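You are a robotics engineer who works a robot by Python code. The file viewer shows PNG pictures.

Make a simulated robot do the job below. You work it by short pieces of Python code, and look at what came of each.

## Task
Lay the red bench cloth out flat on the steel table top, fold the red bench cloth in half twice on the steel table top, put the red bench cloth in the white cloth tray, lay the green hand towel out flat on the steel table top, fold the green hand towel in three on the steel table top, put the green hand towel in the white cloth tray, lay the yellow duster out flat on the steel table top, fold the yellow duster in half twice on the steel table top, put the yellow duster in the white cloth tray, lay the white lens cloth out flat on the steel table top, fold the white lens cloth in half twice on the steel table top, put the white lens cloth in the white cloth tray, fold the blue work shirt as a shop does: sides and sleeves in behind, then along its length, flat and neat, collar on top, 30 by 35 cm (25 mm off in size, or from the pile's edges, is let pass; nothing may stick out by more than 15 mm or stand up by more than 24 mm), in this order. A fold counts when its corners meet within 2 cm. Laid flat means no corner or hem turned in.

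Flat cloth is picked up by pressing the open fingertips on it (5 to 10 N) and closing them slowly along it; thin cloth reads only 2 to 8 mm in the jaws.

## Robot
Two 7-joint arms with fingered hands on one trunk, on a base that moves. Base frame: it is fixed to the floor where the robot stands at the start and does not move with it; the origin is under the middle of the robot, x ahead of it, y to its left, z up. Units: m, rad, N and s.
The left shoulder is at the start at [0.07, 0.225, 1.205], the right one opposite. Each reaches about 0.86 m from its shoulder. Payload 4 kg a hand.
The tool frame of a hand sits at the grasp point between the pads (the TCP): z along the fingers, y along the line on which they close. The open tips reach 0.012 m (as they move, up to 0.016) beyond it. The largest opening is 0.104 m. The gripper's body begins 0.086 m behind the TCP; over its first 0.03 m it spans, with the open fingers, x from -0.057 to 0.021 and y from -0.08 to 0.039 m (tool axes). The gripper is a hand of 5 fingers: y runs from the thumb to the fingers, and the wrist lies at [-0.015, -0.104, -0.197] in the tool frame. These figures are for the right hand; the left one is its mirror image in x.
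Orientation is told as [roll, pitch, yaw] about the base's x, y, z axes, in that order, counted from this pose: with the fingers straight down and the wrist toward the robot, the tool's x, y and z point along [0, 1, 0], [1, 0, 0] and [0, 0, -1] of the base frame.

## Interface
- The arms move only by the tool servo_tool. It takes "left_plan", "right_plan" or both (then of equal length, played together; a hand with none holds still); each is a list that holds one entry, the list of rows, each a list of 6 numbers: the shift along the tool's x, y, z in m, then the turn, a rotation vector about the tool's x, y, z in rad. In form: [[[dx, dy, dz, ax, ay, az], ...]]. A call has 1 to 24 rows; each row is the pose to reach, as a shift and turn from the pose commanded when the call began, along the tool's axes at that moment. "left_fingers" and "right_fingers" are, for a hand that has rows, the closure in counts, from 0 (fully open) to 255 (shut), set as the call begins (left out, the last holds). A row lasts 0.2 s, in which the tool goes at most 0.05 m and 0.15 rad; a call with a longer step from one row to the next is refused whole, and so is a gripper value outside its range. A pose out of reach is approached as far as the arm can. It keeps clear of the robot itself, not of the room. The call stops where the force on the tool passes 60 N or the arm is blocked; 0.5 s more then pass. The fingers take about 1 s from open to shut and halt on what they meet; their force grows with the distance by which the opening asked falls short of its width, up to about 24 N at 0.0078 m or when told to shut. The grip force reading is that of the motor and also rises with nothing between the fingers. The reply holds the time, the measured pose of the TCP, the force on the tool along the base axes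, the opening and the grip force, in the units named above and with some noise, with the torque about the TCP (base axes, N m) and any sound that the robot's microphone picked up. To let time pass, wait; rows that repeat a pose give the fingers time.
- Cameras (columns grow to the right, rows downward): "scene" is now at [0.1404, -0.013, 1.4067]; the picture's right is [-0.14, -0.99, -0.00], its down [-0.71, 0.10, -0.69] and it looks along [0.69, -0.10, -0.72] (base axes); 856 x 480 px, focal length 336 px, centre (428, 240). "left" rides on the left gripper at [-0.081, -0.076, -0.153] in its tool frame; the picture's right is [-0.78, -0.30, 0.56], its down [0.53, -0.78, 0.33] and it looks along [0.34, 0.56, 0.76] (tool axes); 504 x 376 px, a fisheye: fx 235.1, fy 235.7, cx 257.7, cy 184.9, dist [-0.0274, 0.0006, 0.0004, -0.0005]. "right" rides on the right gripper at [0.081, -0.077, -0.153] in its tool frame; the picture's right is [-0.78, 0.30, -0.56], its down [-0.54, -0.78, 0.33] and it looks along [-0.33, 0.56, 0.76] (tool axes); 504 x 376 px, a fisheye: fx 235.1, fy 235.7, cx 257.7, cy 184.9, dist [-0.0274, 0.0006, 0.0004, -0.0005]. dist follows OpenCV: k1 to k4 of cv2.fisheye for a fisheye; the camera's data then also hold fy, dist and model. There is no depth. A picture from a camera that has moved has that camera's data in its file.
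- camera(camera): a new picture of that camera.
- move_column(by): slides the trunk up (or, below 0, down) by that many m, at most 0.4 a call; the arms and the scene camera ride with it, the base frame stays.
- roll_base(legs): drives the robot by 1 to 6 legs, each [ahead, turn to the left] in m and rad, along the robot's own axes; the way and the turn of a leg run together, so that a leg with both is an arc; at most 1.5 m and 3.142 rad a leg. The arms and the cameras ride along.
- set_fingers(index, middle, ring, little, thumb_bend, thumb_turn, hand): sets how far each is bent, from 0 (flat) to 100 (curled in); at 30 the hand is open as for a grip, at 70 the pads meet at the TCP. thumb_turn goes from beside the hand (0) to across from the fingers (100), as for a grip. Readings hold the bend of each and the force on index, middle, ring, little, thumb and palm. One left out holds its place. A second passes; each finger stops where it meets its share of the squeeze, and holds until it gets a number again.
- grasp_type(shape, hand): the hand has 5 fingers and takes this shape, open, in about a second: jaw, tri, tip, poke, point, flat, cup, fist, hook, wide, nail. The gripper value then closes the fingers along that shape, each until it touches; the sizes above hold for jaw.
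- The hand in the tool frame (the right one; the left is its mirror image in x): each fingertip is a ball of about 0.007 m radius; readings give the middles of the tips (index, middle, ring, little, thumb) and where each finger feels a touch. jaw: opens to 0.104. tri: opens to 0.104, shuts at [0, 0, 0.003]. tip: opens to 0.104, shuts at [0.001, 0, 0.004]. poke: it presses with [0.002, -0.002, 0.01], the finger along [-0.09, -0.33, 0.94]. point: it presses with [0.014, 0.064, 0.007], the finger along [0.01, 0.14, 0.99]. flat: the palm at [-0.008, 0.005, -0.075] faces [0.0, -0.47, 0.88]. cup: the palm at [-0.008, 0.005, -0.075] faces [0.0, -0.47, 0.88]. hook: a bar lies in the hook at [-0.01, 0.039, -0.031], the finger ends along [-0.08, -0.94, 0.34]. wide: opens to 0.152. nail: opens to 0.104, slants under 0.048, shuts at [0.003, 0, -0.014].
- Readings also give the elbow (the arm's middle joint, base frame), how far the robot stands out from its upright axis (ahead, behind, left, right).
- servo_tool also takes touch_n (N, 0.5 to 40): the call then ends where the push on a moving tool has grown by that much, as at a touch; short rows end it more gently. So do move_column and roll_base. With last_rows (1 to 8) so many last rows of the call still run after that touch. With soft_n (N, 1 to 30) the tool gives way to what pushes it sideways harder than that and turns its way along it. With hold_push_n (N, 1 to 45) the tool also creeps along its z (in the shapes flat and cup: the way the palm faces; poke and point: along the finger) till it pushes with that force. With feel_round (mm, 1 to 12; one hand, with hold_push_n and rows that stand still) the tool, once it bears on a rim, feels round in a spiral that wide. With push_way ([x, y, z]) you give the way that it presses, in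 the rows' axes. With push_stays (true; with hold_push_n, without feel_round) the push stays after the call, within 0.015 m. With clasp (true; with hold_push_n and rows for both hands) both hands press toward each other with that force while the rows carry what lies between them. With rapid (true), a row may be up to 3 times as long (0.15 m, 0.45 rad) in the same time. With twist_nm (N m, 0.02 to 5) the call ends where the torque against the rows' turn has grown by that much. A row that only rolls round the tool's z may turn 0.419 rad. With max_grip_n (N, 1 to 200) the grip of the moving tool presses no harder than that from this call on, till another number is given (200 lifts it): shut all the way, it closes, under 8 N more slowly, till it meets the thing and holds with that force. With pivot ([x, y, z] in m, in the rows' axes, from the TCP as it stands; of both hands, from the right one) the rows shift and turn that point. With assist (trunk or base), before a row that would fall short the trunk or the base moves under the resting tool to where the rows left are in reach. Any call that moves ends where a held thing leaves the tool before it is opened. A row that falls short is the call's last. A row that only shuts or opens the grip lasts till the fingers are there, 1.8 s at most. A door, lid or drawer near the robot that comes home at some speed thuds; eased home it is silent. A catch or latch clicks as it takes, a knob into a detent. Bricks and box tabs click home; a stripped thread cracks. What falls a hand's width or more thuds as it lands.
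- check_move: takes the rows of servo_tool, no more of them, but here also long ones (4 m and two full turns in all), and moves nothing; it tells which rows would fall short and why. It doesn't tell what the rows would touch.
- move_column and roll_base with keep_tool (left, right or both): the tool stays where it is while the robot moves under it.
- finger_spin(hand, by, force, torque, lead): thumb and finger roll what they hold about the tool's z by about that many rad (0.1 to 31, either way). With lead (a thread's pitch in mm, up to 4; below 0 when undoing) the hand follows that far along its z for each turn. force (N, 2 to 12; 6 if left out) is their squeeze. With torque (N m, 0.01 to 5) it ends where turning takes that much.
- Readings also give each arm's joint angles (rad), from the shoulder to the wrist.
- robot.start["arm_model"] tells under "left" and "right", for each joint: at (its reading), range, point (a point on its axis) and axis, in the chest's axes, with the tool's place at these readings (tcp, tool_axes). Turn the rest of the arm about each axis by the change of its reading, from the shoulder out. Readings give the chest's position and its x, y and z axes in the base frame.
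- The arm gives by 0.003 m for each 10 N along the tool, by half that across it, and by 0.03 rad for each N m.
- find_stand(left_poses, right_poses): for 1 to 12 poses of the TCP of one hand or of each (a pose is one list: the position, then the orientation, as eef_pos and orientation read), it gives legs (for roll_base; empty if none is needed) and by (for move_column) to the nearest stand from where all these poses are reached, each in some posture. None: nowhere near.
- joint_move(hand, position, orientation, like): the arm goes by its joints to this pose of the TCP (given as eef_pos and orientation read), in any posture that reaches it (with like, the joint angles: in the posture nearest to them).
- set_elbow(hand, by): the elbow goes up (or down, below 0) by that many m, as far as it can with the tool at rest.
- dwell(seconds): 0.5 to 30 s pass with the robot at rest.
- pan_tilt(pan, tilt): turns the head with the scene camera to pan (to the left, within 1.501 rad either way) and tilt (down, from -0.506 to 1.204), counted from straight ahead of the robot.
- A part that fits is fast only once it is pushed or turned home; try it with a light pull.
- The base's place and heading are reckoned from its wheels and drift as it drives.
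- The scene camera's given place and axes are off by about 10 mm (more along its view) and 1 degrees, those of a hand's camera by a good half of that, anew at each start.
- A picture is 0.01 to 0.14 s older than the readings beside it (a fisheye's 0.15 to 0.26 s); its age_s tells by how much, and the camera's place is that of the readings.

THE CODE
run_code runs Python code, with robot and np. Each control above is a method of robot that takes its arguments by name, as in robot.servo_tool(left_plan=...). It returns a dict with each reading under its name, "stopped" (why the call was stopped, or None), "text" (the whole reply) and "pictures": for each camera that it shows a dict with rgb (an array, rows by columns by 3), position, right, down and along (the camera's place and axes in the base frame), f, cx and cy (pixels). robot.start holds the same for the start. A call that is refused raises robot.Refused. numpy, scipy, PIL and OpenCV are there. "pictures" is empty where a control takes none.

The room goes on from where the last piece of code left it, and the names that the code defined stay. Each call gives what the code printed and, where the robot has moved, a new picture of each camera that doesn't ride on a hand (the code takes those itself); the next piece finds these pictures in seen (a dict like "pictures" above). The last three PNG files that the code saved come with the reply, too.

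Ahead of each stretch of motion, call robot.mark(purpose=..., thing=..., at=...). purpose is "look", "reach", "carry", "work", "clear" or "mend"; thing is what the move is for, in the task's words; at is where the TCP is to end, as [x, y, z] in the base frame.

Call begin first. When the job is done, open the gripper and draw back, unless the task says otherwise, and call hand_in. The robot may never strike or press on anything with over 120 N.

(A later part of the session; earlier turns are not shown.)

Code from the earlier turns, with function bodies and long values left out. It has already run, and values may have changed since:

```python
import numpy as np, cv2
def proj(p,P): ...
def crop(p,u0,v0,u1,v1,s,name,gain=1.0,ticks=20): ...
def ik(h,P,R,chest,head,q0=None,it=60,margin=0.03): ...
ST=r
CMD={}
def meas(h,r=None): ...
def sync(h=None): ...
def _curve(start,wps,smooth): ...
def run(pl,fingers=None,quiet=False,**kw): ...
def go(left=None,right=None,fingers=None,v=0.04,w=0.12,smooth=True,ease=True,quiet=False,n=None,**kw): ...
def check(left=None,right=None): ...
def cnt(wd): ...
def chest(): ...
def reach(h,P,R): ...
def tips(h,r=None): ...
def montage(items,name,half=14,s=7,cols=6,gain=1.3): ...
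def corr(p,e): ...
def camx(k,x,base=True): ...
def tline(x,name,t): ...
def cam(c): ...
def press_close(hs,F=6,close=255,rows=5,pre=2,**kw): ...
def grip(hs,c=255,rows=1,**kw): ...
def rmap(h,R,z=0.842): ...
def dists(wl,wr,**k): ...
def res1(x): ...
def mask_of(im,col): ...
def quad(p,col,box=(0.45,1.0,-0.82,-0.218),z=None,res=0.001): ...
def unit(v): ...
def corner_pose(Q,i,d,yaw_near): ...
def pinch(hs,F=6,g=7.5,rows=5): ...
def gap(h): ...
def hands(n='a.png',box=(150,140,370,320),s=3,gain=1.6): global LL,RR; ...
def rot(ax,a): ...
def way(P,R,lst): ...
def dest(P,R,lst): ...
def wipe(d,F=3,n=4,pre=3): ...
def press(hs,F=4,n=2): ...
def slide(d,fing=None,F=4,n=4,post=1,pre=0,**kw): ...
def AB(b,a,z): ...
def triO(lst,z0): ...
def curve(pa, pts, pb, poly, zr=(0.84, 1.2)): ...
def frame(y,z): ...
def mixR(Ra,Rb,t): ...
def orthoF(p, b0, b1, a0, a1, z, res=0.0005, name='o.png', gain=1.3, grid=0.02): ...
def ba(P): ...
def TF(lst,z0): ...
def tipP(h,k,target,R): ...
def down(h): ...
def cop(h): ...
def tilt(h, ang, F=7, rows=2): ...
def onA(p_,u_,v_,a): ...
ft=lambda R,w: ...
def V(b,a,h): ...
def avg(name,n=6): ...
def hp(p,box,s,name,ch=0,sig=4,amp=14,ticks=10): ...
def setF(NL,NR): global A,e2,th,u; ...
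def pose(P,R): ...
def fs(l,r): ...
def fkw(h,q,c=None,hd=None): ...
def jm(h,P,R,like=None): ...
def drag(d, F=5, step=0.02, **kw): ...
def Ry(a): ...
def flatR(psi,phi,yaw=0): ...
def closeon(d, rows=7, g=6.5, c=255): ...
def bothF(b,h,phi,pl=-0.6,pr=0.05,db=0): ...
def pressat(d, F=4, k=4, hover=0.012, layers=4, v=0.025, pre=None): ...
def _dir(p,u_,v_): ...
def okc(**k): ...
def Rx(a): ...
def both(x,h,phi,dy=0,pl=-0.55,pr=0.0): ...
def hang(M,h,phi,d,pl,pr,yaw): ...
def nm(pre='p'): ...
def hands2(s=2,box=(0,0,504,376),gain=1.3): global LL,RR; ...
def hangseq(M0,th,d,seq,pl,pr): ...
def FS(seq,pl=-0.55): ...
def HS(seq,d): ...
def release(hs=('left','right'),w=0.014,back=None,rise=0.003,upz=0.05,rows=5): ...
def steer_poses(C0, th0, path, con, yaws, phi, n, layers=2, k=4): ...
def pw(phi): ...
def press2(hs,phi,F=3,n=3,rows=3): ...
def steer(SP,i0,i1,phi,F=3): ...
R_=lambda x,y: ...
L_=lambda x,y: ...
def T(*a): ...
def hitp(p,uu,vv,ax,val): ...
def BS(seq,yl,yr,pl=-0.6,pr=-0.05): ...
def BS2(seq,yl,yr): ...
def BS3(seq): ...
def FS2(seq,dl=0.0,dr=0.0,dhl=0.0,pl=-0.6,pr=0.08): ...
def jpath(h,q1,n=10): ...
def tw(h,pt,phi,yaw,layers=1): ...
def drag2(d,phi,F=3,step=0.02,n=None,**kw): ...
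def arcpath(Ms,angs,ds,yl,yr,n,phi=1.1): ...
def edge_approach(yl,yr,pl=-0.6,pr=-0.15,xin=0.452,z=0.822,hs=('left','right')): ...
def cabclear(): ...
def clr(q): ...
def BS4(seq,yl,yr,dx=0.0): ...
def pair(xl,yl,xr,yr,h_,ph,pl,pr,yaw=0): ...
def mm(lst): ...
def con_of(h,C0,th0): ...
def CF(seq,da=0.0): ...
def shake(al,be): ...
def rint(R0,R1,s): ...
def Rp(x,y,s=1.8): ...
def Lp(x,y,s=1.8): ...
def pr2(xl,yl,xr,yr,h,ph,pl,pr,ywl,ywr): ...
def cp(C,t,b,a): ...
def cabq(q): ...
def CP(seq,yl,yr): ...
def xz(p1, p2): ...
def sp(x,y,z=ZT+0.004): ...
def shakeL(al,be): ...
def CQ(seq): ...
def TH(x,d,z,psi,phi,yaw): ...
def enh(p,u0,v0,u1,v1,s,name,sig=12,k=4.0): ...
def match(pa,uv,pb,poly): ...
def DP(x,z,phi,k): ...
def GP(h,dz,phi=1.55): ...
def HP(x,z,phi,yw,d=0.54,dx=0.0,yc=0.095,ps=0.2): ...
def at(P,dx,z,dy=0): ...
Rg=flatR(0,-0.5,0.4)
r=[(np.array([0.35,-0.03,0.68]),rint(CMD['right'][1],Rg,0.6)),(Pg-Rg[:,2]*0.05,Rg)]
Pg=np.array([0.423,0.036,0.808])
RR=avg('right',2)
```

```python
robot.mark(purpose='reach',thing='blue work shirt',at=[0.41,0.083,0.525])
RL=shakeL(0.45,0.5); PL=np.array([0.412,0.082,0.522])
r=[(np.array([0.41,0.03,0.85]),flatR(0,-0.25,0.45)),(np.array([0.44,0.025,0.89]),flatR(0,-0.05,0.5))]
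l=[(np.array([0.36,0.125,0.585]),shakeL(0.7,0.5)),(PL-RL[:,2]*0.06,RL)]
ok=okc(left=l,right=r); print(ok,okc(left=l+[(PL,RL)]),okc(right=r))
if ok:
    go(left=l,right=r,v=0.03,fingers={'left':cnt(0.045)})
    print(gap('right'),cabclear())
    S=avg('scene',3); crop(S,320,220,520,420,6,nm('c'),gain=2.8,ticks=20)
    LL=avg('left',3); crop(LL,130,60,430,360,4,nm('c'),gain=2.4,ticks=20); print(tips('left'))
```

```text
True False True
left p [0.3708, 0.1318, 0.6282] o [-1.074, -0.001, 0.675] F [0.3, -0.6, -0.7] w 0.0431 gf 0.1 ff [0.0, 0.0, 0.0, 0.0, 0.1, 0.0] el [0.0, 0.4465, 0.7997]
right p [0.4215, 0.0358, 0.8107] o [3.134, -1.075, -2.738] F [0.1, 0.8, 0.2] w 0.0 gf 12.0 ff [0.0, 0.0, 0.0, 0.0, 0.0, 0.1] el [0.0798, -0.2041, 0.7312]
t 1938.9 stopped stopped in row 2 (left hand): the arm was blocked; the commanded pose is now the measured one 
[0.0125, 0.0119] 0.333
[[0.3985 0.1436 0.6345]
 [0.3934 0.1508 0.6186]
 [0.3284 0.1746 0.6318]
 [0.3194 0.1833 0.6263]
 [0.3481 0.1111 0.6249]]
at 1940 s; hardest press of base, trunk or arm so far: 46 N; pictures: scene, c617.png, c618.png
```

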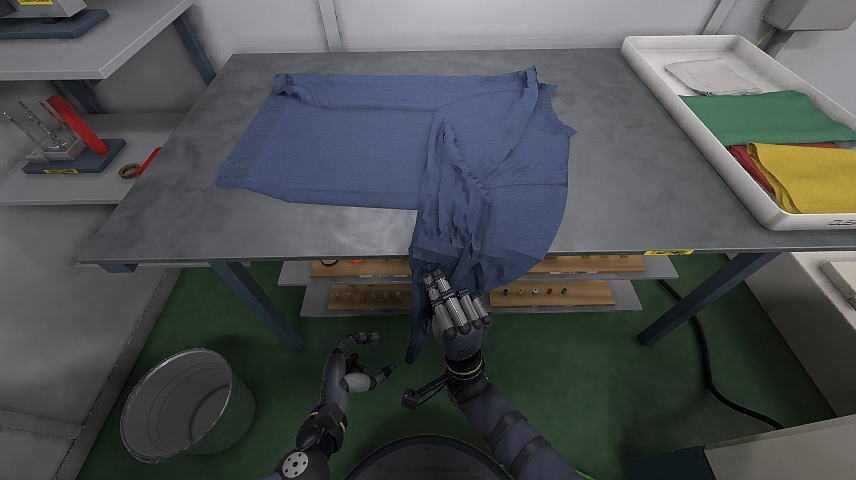

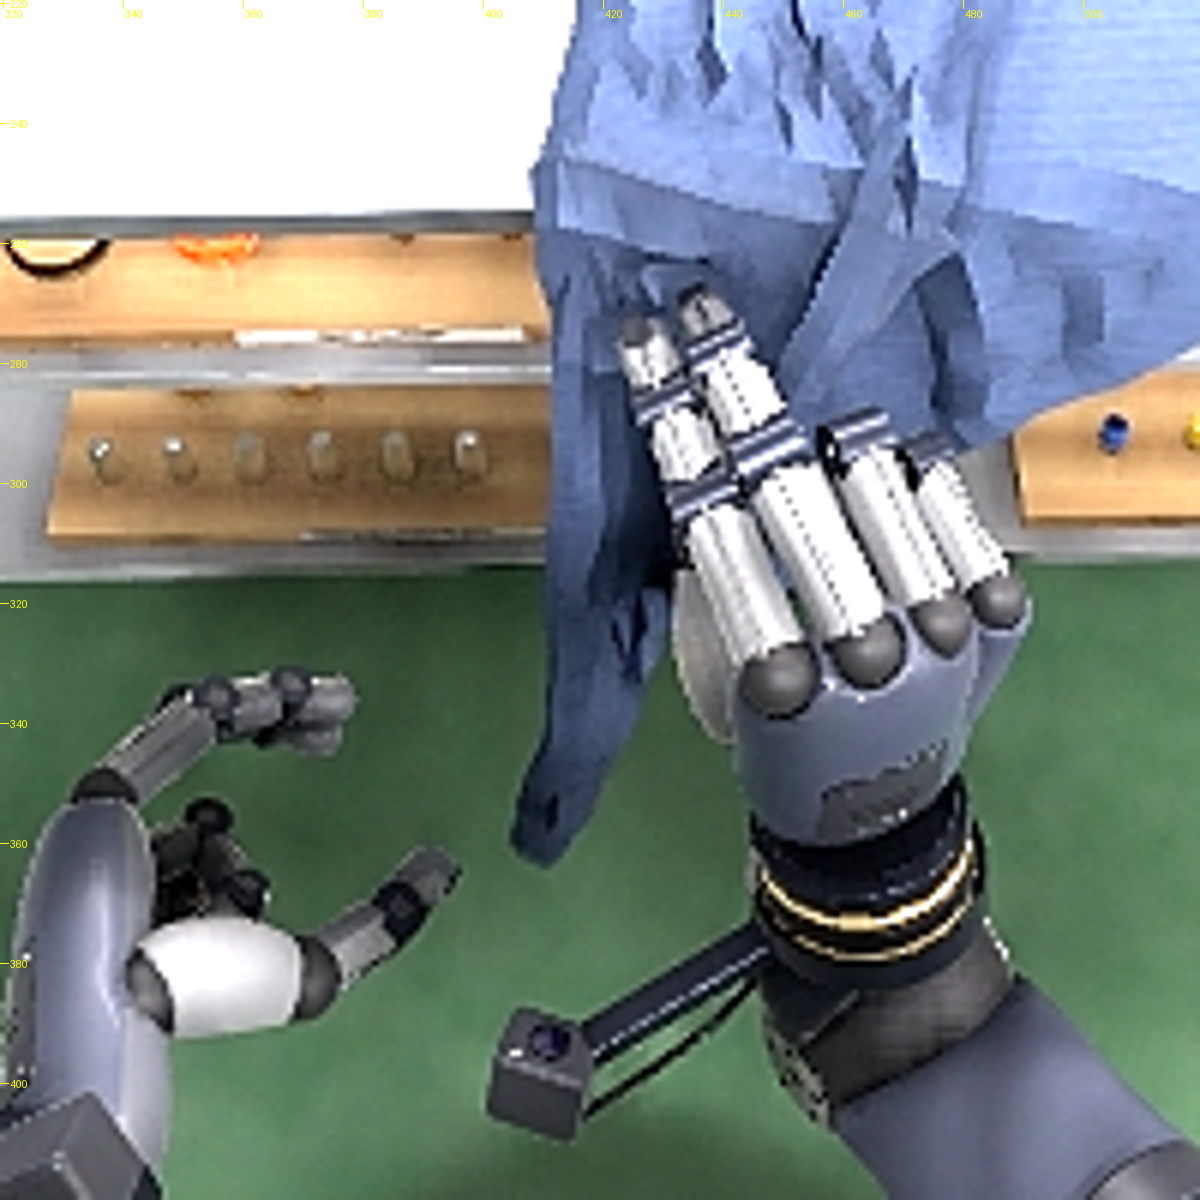

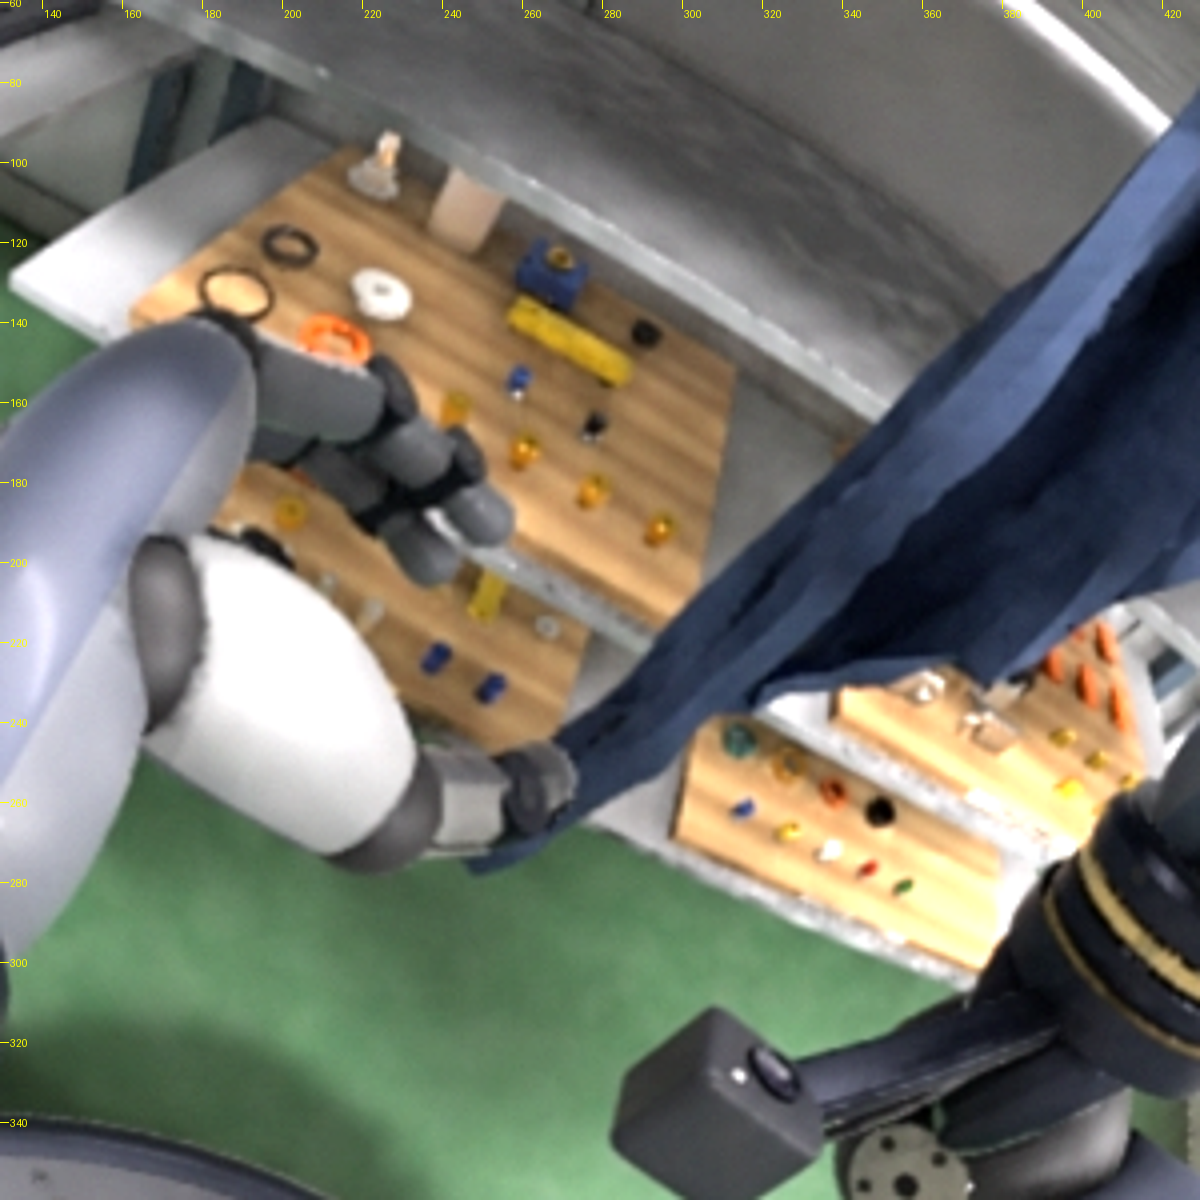

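```python
print(ST['text'][:900])
sync()
r=[(np.array([0.41,0.03,0.85]),flatR(0,-0.25,0.45)),(np.array([0.44,0.025,0.89]),flatR(0,-0.05,0.5))]
if okc(right=r): go(right=r,v=0.03)
print(gap('right'))
S=avg('scene',3); crop(S,320,160,540,420,5,nm('c'),gain=2.8,ticks=20)
for al,be in [(0.45,0.5),(0.7,0.5),(0.6,0.8),(0.8,0.7)]:
    RL=shakeL(al,be); print(al,be,okc(left=[(PL-RL[:,2]*0.06,RL),(PL,RL)]))
```

```text
t: 1938.9
left_eef_pos: [0.3708, 0.1318, 0.6282]
left_orientation: [-1.074, -0.001, 0.675]
left_force: [0.3, -0.6, -0.7]
left_ft_torque: [0.0, -0.03, 0.02]
left_gripper_width: 0.0431
left_gripper_force: 0.1
left_shape: tri
left_bend: [53.0, 53.0, 95.0, 96.0, 55.0, 100.0]
left_finger forces: [0.0, 0.0, 0.0, 0.0, 0.1, 0.0]
left_fingertips: [[-0.0094, 0.029, 0.0041], [0.0088, 0.0295, 0.0039], [0.0254, -0.0063, -0.0544], [0.0361, -0.0079, -0.0627], [0.0019, -0.0307, 0.0033]]
left_joint angles: [-0.377, 0.614, -0.826, 2.046, -1.141, -0.731, 2.73]
left_elbow: [0.0, 0.4465, 0.7997]
right_eef_pos: [0.4215, 0.0358, 0.8107]
right_orientation: [3.134, -1.075, -2.738]
right_force: [0.1, 0.8, 0.2]
right_ft_torque: [-0.02, 0.0, -0.01]
right_gripper_width: 0.0
right_gripper_force: 12.0
right_shape: tri
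right_bend: [70.0, 71.0, 100.0, 100.0, 70.0, 100.0]
right_finger forces: [0.0, 0.0, 0.0, 0.0, 0.0, 0.
right p [0.4388, 0.0228, 0.8905] o [3.086, -1.518, -2.59] F [-0.5, -0.6, -0.2] w 0.0 gf 12.5 ff [0.0, 0.0, 0.0, 0.0, 0.1, 0.0] el [0.0311, -0.267, 0.7505]
t 1941.7 stopped None 
[0.0125, 0.014]
0.45 0.5 False
0.7 0.5 True
0.6 0.8 True
0.8 0.7 True
at 1945 s; hardest press of base, trunk or arm so far: 46 N; pictures: scene, c619.png
```

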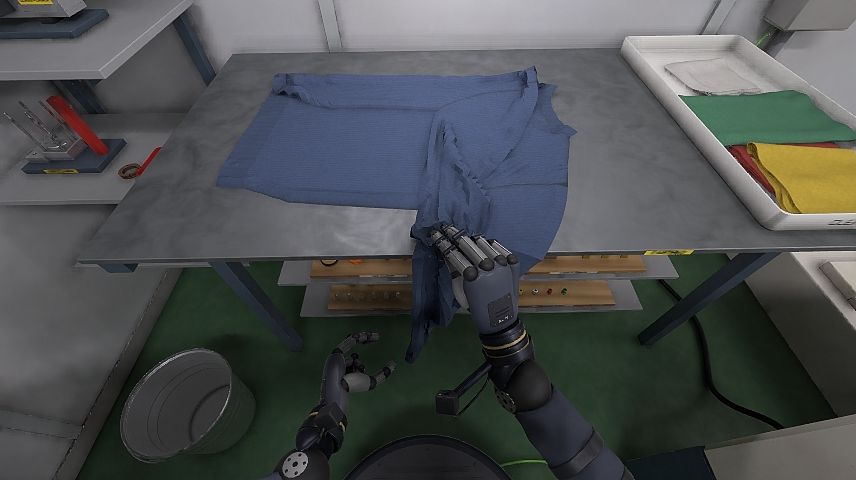

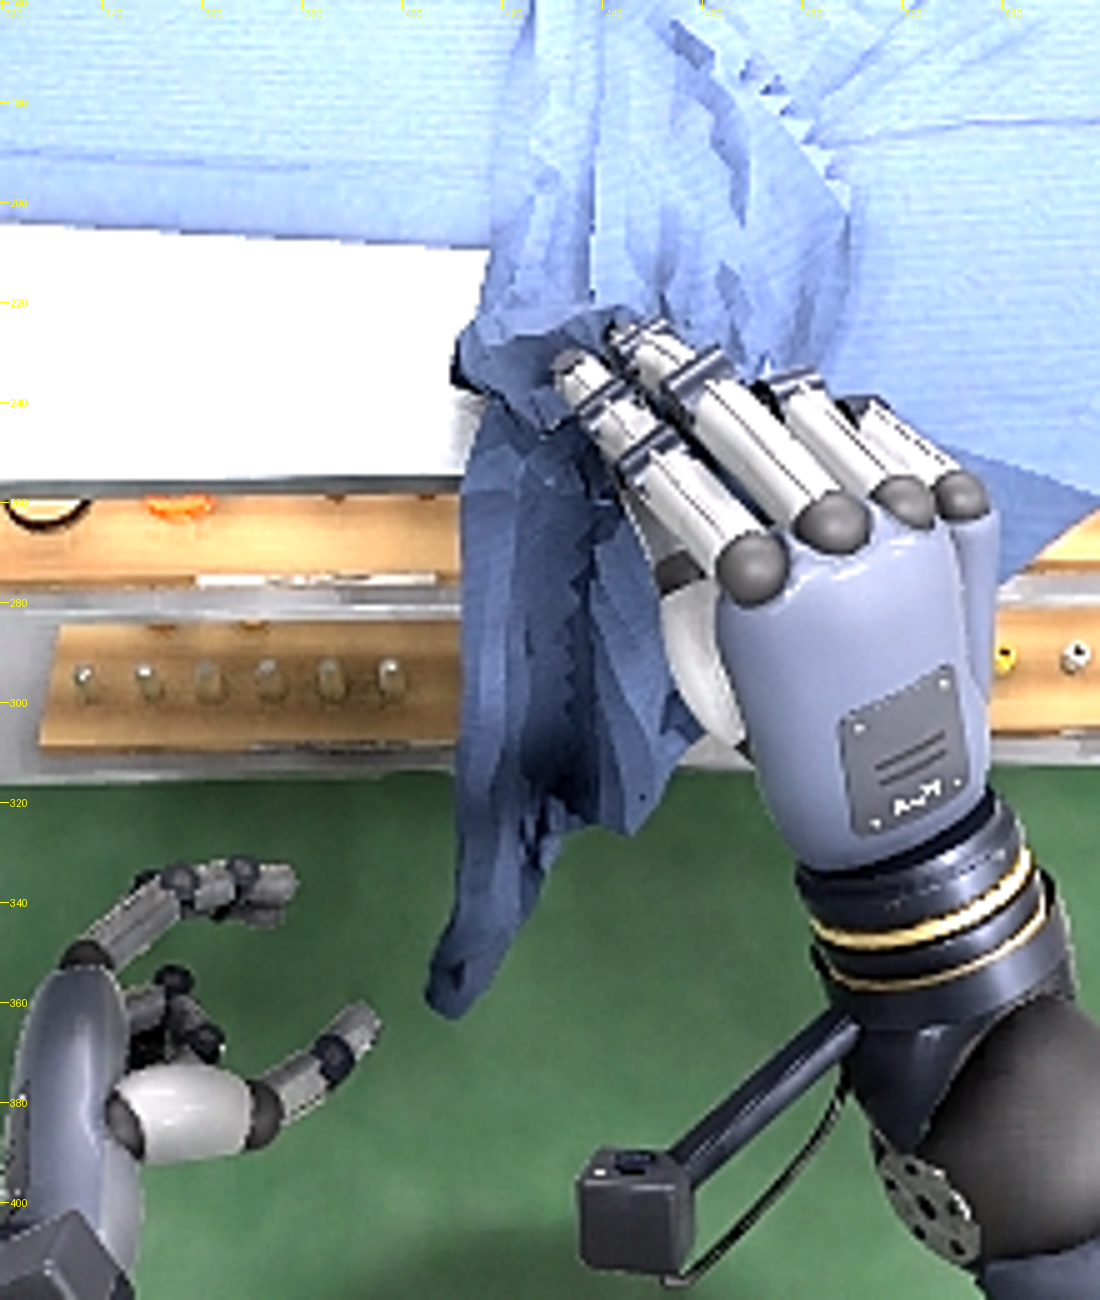

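```python
RL=shakeL(0.68,0.6); PL=np.array([0.414,0.082,0.520])
l=[(np.array([0.355,0.115,0.58]),rint(CMD['left'][1],RL,0.6)),(np.array([0.37,0.098,0.545]),RL),(PL,RL)]
ok=okc(left=l); print(ok)
if ok:
    go(left=l,v=0.025,fingers={'left':cnt(0.05)})
    S=avg('scene',2); crop(S,340,290,480,420,7,nm('c'),gain=2.8,ticks=20)
    LL=avg('left',2); crop(LL,160,100,400,330,4,nm('c'),gain=2.4,ticks=20); print(tips('left'))
```

```text
True
left p [0.4135, 0.083, 0.5193] o [-0.97, 0.002, 0.89] F [0.0, -0.2, -1.0] w 0.0498 gf 0.1 ff [0.1, 0.1, 0.0, 0.1, 0.1, 0.1] el [0.0307, 0.3261, 0.7426]
t 1949.3 stopped None 
[[0.4403 0.1025 0.5241]
 [0.4319 0.1096 0.5095]
 [0.3635 0.1154 0.5291]
 [0.3525 0.1223 0.525 ]
 [0.3944 0.0553 0.5175]]
at 1952 s; hardest press of base, trunk or arm so far: 46 N; pictures: scene, c620.png, c621.png
```

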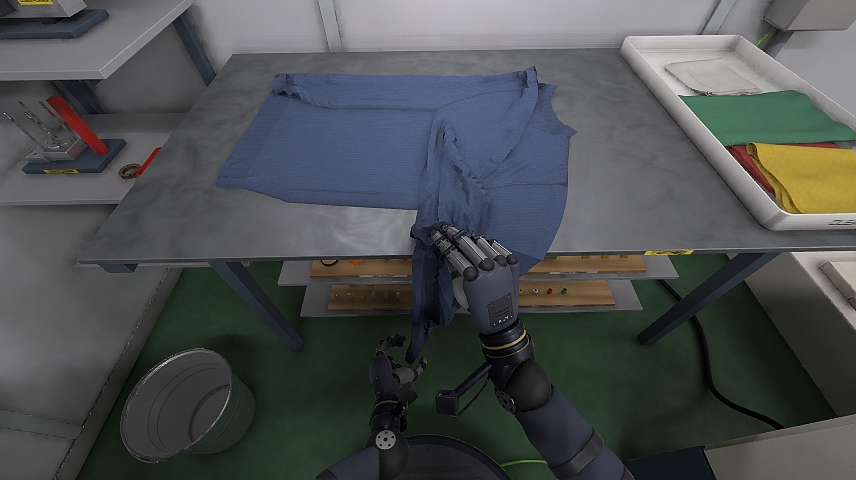

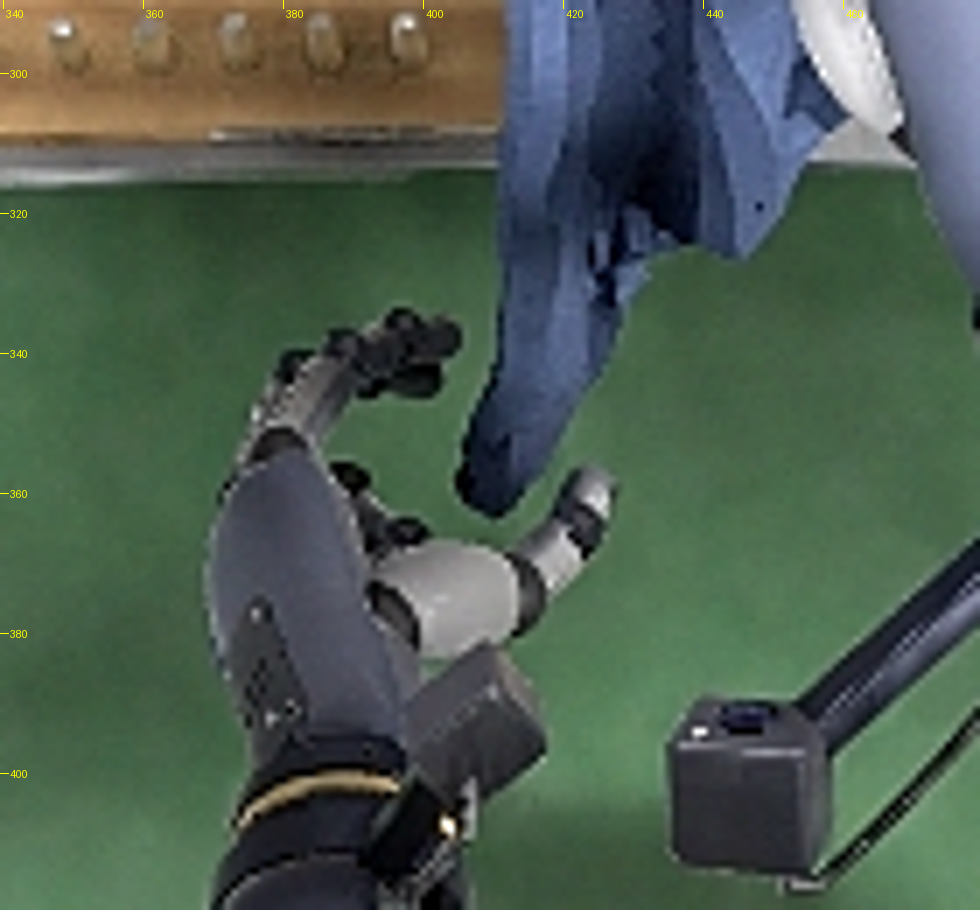

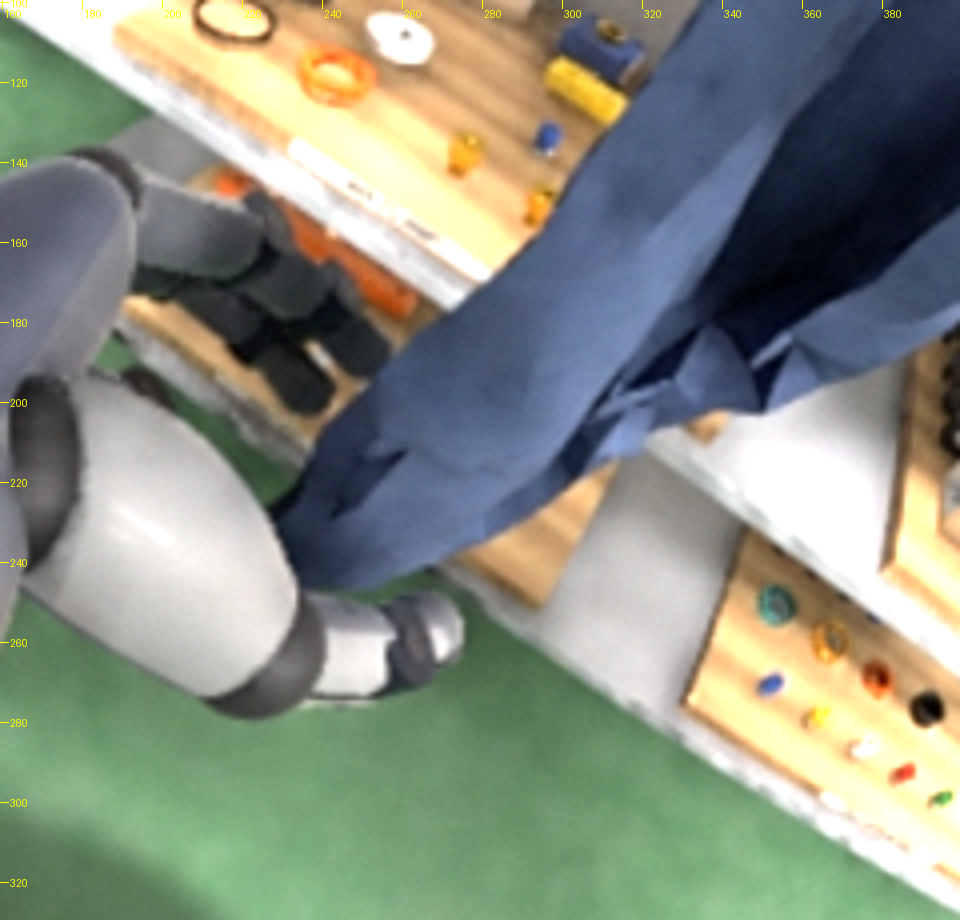

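```python
import inspect
hands2(s=1.8)
S=avg('scene',3); crop(S,0,0,856,480,2,nm('c'),gain=1.6,ticks=50)
print({k:ST[k] for k in ST if k not in ('text','pictures')})
```

```text
{'stopped': None, 't': 1949.3, 'left_eef_pos': [0.4135, 0.083, 0.5193], 'left_orientation': [-0.97, 0.002, 0.89], 'left_force': [0.0, -0.2, -1.0], 'left_ft_torque': [0.01, 0.01, 0.01], 'left_gripper_width': 0.0498, 'left_gripper_force': 0.1, 'left_shape': 'tri', 'left_bend': [51.0, 51.0, 95.0, 96.0, 51.0, 100.0], 'left_finger forces': [0.1, 0.1, 0.0, 0.1, 0.1, 0.1], 'left_fingertips': [[-0.0088, 0.032, 0.0043], [0.0094, 0.0323, 0.0035], [0.0254, -0.0063, -0.0544], [0.0361, -0.0079, -0.0627], [0.0001, -0.0335, 0.0032]], 'left_joint angles': [-0.23, 0.22, -0.852, 1.543, -1.274, -0.852, 2.81], 'left_elbow': [0.0307, 0.3261, 0.7426], 'right_eef_pos': [0.4387, 0.0229, 0.8902], 'right_orientation': [3.086, -1.52, -2.59], 'right_force': [0.0, 0.3, 0.7], 'right_ft_torque': [-0.01, 0.01, 0.0], 'right_gripper_width': 0.0, 'right_gripper_force': 11.8, 'right_shape': 'tri', 'right_bend': [70.0, 71.0, 100.0, 100.0, 70.0, 100.0], 'right_finger forces': [0.0, 0.0, 0.1, 0.1, 0.0, 0.1], 'right_fingertips': [[0.0088, 0.0011, 0.0041], [-0.0073, 0.0027, 0.0045], [-0.0249, -0.0048, -0.066], [-0.0369, -0.0054, -0.0708], [0.0009, -0.0086, 0.0037]], 'right_joint angles': [-0.283, 0.3, -0.559, 2.114, 0.321, 0.572, -0.29], 'right_elbow': [0.0299, -0.2688, 0.7508], "left joints allow a turn about the tool's z of": [5.585, -1.92], 'trunk travel left (down, up)': [-0.557, 0.383], 'robot x, y, heading': [0.0253, 0.0458, 0.02], 'stands out': [0.432, 0.27, 0.358, 0.384], 'chest position': [0.0268, 0.044, 1.0611], 'chest axes': [[0.9998, 0.0212, -0.0001], [-0.0212, 0.9998, 0.0], [0.0001, 0.0, 1.0]], 'head pan, tilt': [0.002, 0.92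], 'hardest press of base, trunk or arm so far': '46 N', 'stops so far': '8, the hardest at 80 N', 'bad': False}
at 1959 s; hardest press of base, trunk or arm so far: 46 N; pictures: h622.png, c623.png
```

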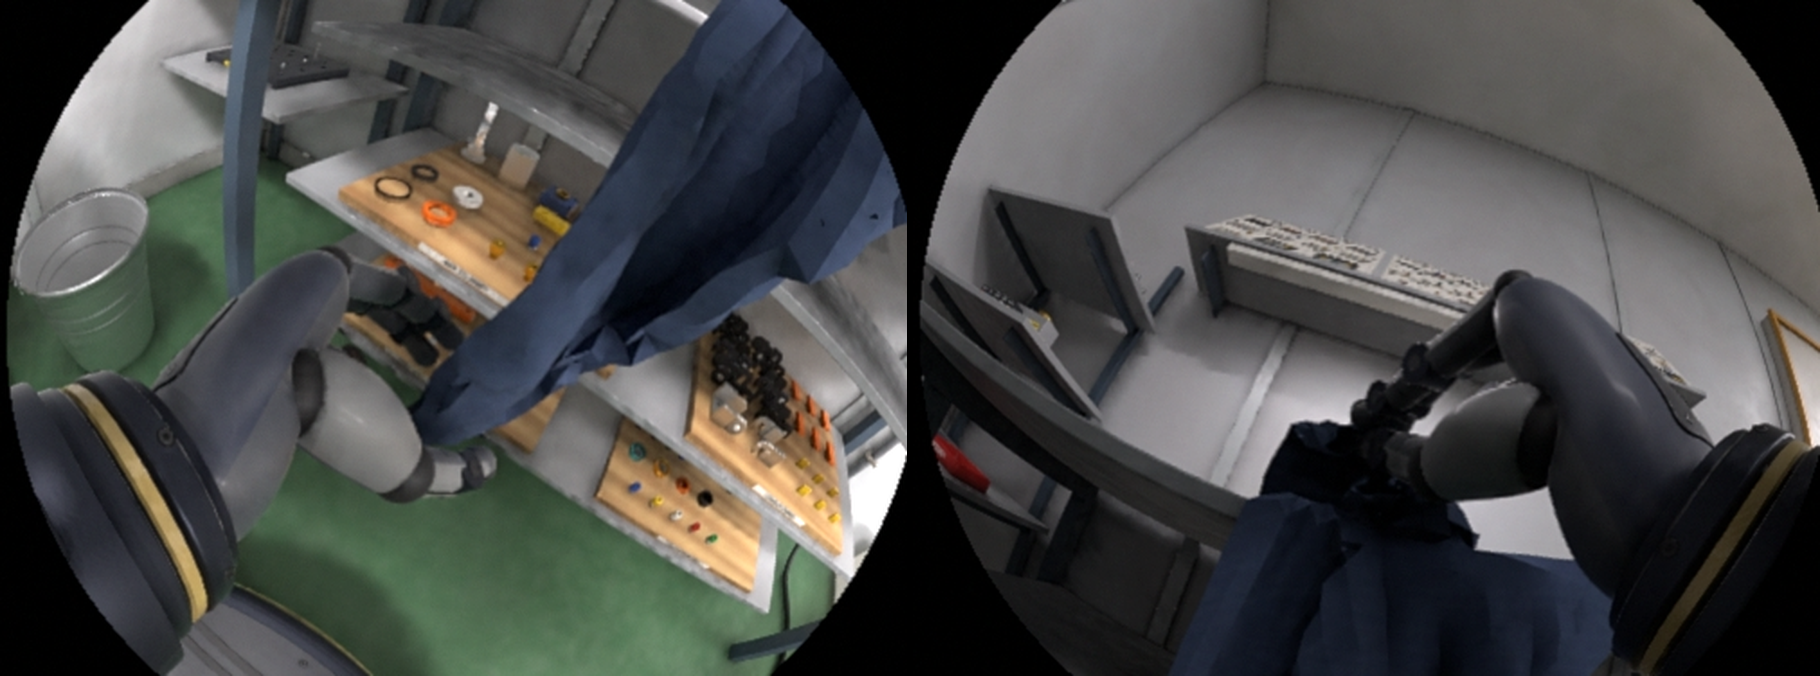

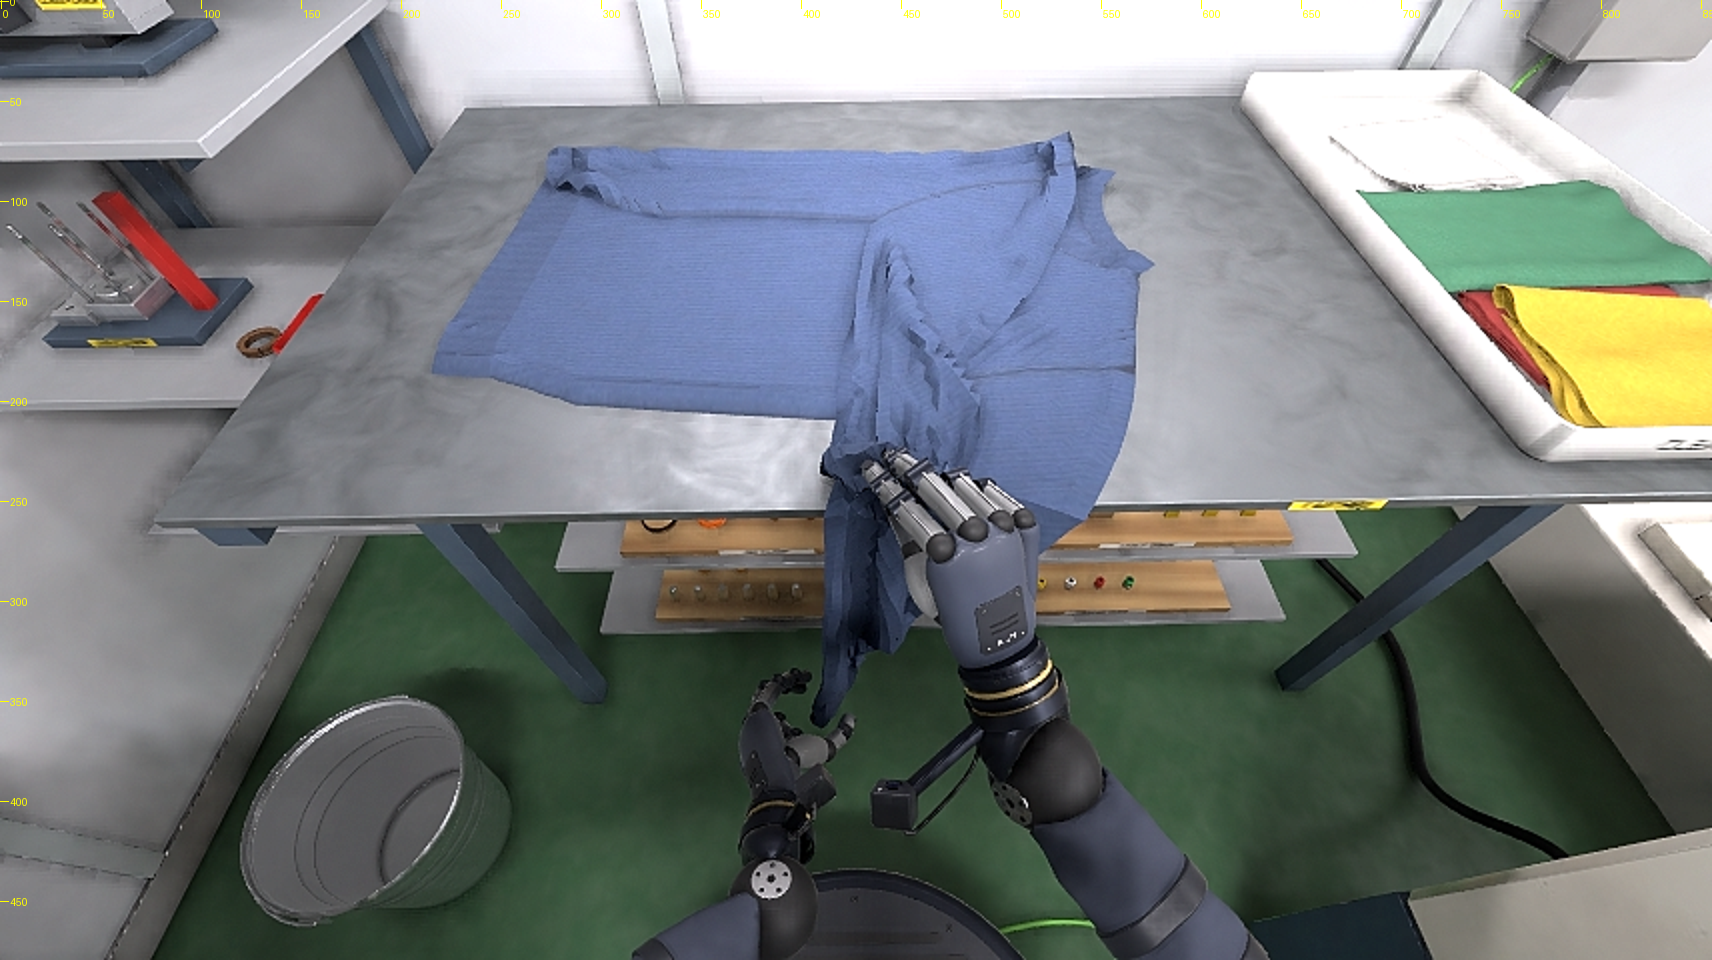

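```python
P,R=meas('left'); print(P, tips('left'))
for nme,p in (('left',LL),('scene',S)):
    for d in ([0,0,0],[0,-0.005,0],[0,-0.005,0.01]):
        print(nme,d,proj(p,P+np.array(d)))
crop(LL,180,150,340,290,6,nm('c'),gain=1.8,ticks=10)
crop(S,360,310,460,390,9,nm('c'),gain=2.2,ticks=10)
```

```text
[0.4135 0.083  0.5193] [[0.4403 0.1025 0.5241]
 [0.4319 0.1096 0.5095]
 [0.3635 0.1154 0.5291]
 [0.3525 0.1223 0.525 ]
 [0.3944 0.0553 0.5175]]
left [0, 0, 0] [250.8669 219.3809]
left [0, -0.005, 0] [255.5544 222.9285]
left [0, -0.005, 0.01] [259.4359 216.722 ]
scene [0, 0, 0] [410.4371 350.4592]
scene [0, -0.005, 0] [412.7244 350.4904]
scene [0, -0.005, 0.01] [412.5232 348.8573]
at 1959 s; hardest press of base, trunk or arm so far: 46 N; pictures: c624.png, c625.png
```

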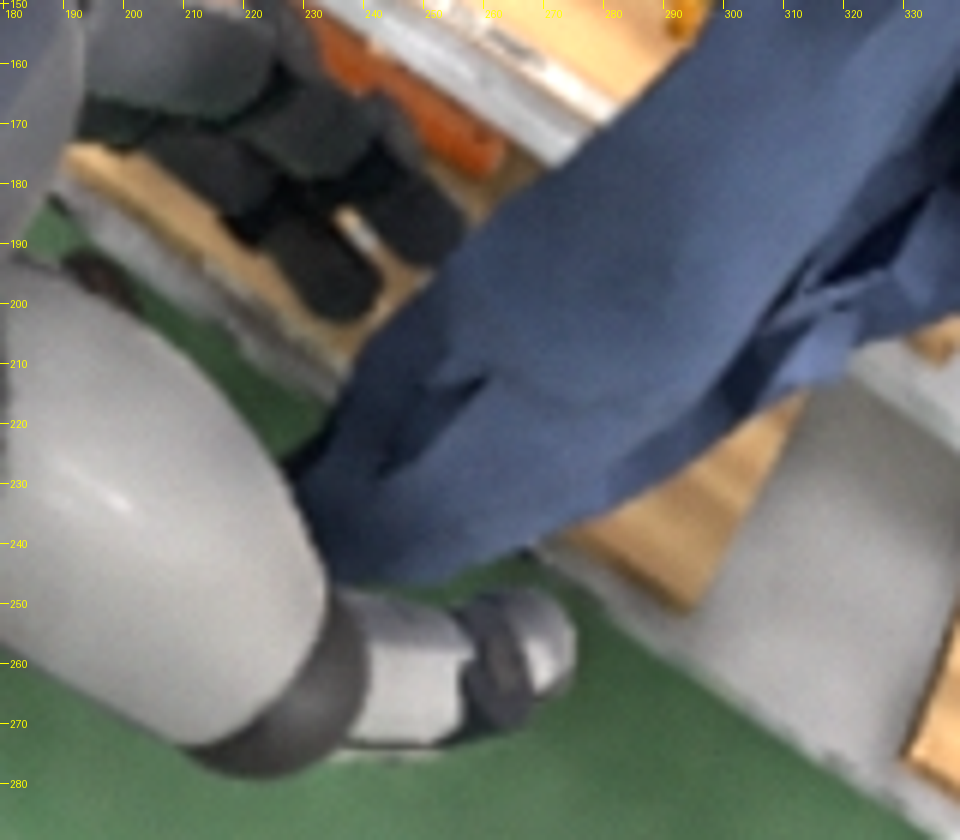

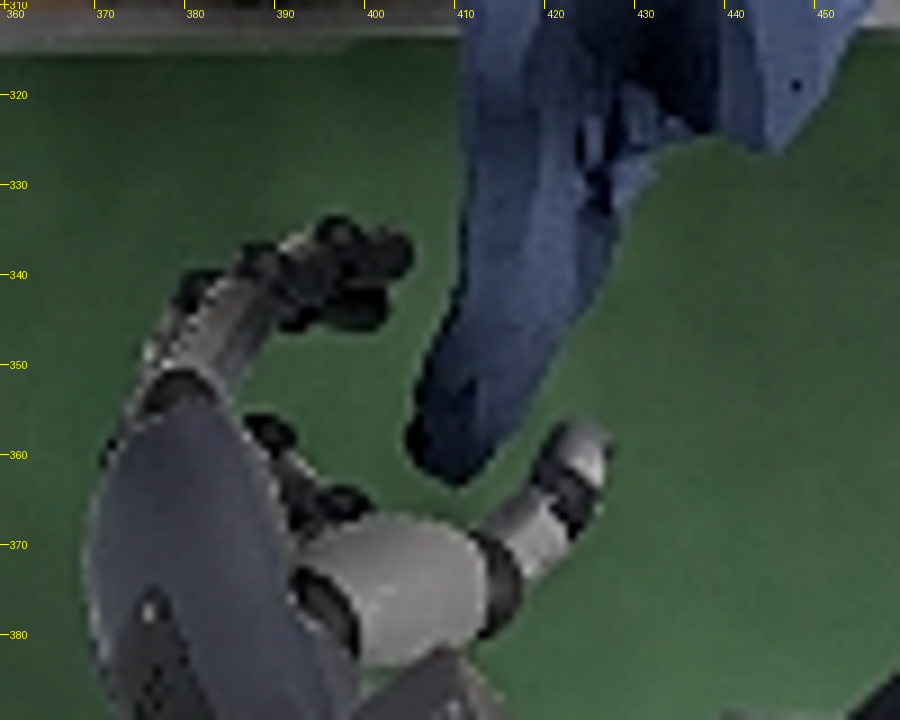

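```python
robot.mark(purpose='reach',thing='blue work shirt (near cuff)',at=[0.414,0.079,0.52])
closeon({'left':[np.array([0.414,0.079,0.52])]},rows=9,g=12)
hands2(s=1.8)
```

```text
left p [0.4139, 0.0797, 0.5205] o [-0.97, 0.002, 0.89] F [-0.2, 0.8, 0.3] w 0.0002 gf 12.2 ff [0.1, 0.0, 0.0, 0.1, 0.0, 0.0] el [0.0295, 0.3217, 0.7399]
t 1962.8 stopped None 
left gap [0.0156, 0.0168]
at 1963 s; hardest press of base, trunk or arm so far: 46 N; pictures: scene, h626.png
```

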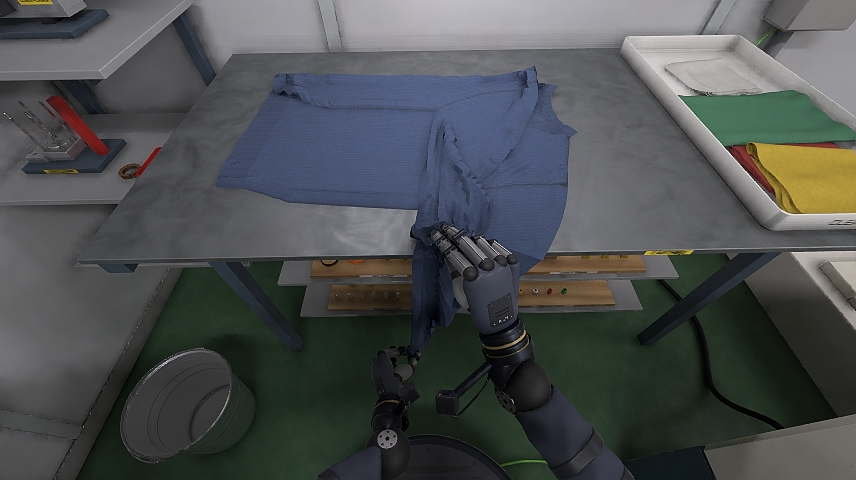

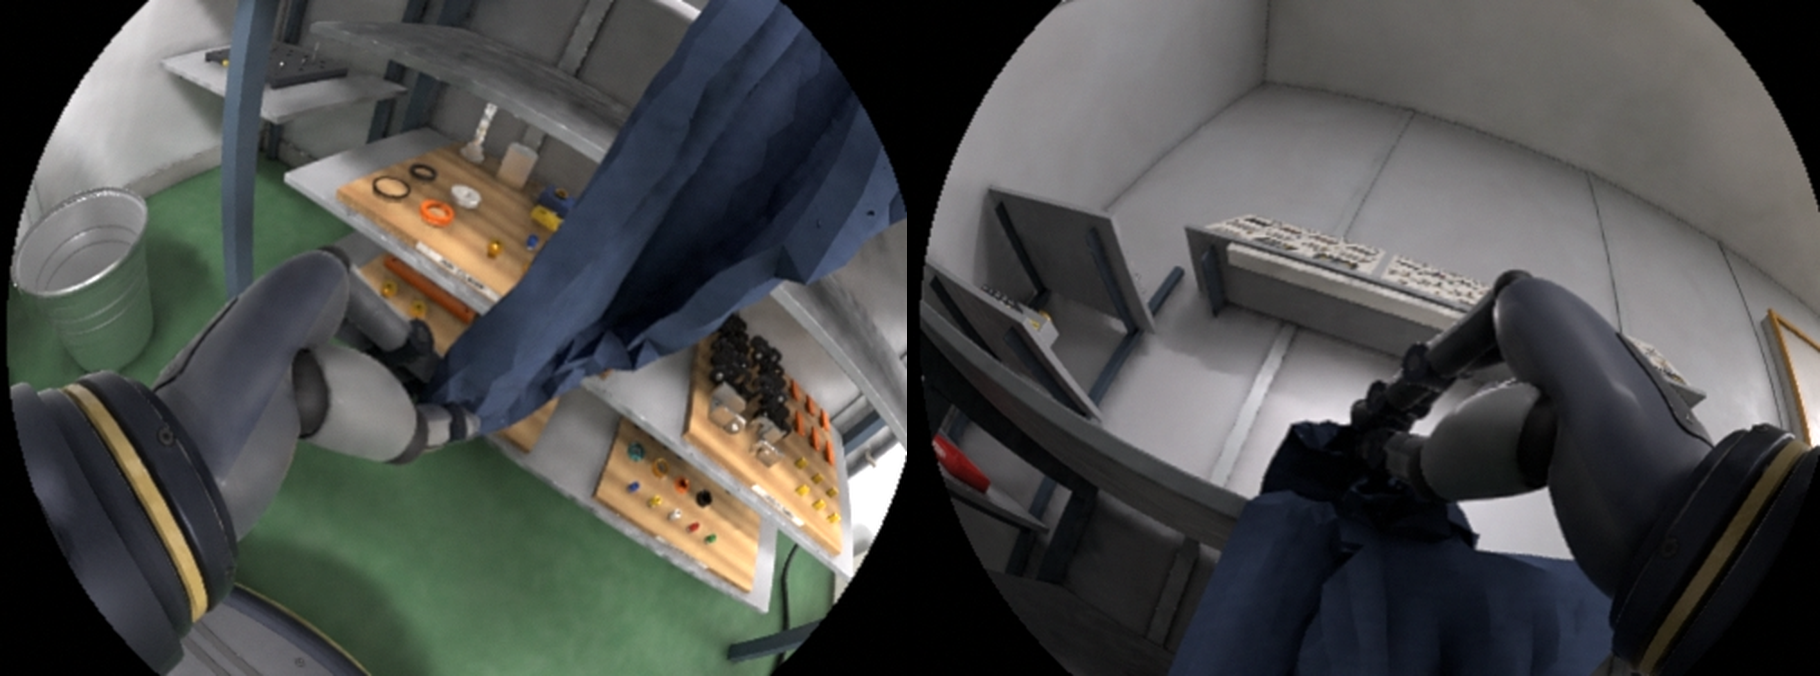

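```python
am=robot.start['arm_model']
for h in ('left','right'):
    print(h,[ (j['range']) for j in (am[h]['joints'] if isinstance(am[h],dict) and 'joints' in am[h] else [])] or am[h])
print(chest())
print(ik('left',*CMD['left'],np.array(ST['chest position']),0.02,q0=np.array(ST['left_joint angles'])))
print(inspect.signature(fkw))
```

```text
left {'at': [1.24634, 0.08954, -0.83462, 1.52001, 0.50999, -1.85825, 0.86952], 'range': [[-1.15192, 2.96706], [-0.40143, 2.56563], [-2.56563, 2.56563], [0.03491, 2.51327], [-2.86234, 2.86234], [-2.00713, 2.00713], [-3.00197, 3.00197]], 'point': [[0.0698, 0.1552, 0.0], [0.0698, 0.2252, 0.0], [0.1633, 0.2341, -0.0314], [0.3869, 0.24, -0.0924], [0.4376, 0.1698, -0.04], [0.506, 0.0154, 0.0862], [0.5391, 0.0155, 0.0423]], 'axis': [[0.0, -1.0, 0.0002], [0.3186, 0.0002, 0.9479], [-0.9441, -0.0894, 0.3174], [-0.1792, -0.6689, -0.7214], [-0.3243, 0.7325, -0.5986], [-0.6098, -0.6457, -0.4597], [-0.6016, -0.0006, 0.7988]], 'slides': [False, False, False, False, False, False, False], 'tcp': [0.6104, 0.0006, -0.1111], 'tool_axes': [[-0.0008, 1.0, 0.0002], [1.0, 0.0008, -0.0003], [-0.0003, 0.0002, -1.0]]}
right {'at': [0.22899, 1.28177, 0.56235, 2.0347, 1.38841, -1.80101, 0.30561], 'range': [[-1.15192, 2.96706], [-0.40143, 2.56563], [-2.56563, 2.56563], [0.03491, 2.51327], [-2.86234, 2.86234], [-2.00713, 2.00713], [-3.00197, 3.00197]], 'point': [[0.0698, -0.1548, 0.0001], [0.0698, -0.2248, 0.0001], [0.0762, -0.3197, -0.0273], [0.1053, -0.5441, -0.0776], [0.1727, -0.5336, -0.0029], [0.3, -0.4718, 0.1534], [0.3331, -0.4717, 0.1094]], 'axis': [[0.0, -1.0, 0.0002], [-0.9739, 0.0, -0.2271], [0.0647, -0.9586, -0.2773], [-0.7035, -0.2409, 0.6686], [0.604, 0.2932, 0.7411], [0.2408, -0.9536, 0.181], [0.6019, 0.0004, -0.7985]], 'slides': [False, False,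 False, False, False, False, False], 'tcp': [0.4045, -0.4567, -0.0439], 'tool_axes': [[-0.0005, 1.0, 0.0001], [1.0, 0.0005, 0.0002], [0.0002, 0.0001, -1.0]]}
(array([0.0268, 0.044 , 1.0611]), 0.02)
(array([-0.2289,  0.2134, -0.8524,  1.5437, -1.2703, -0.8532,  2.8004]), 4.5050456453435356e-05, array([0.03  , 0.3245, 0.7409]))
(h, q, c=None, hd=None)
at 1963 s; hardest press of base, trunk or arm so far: 46 N; pictures: none, as the robot has not moved
```

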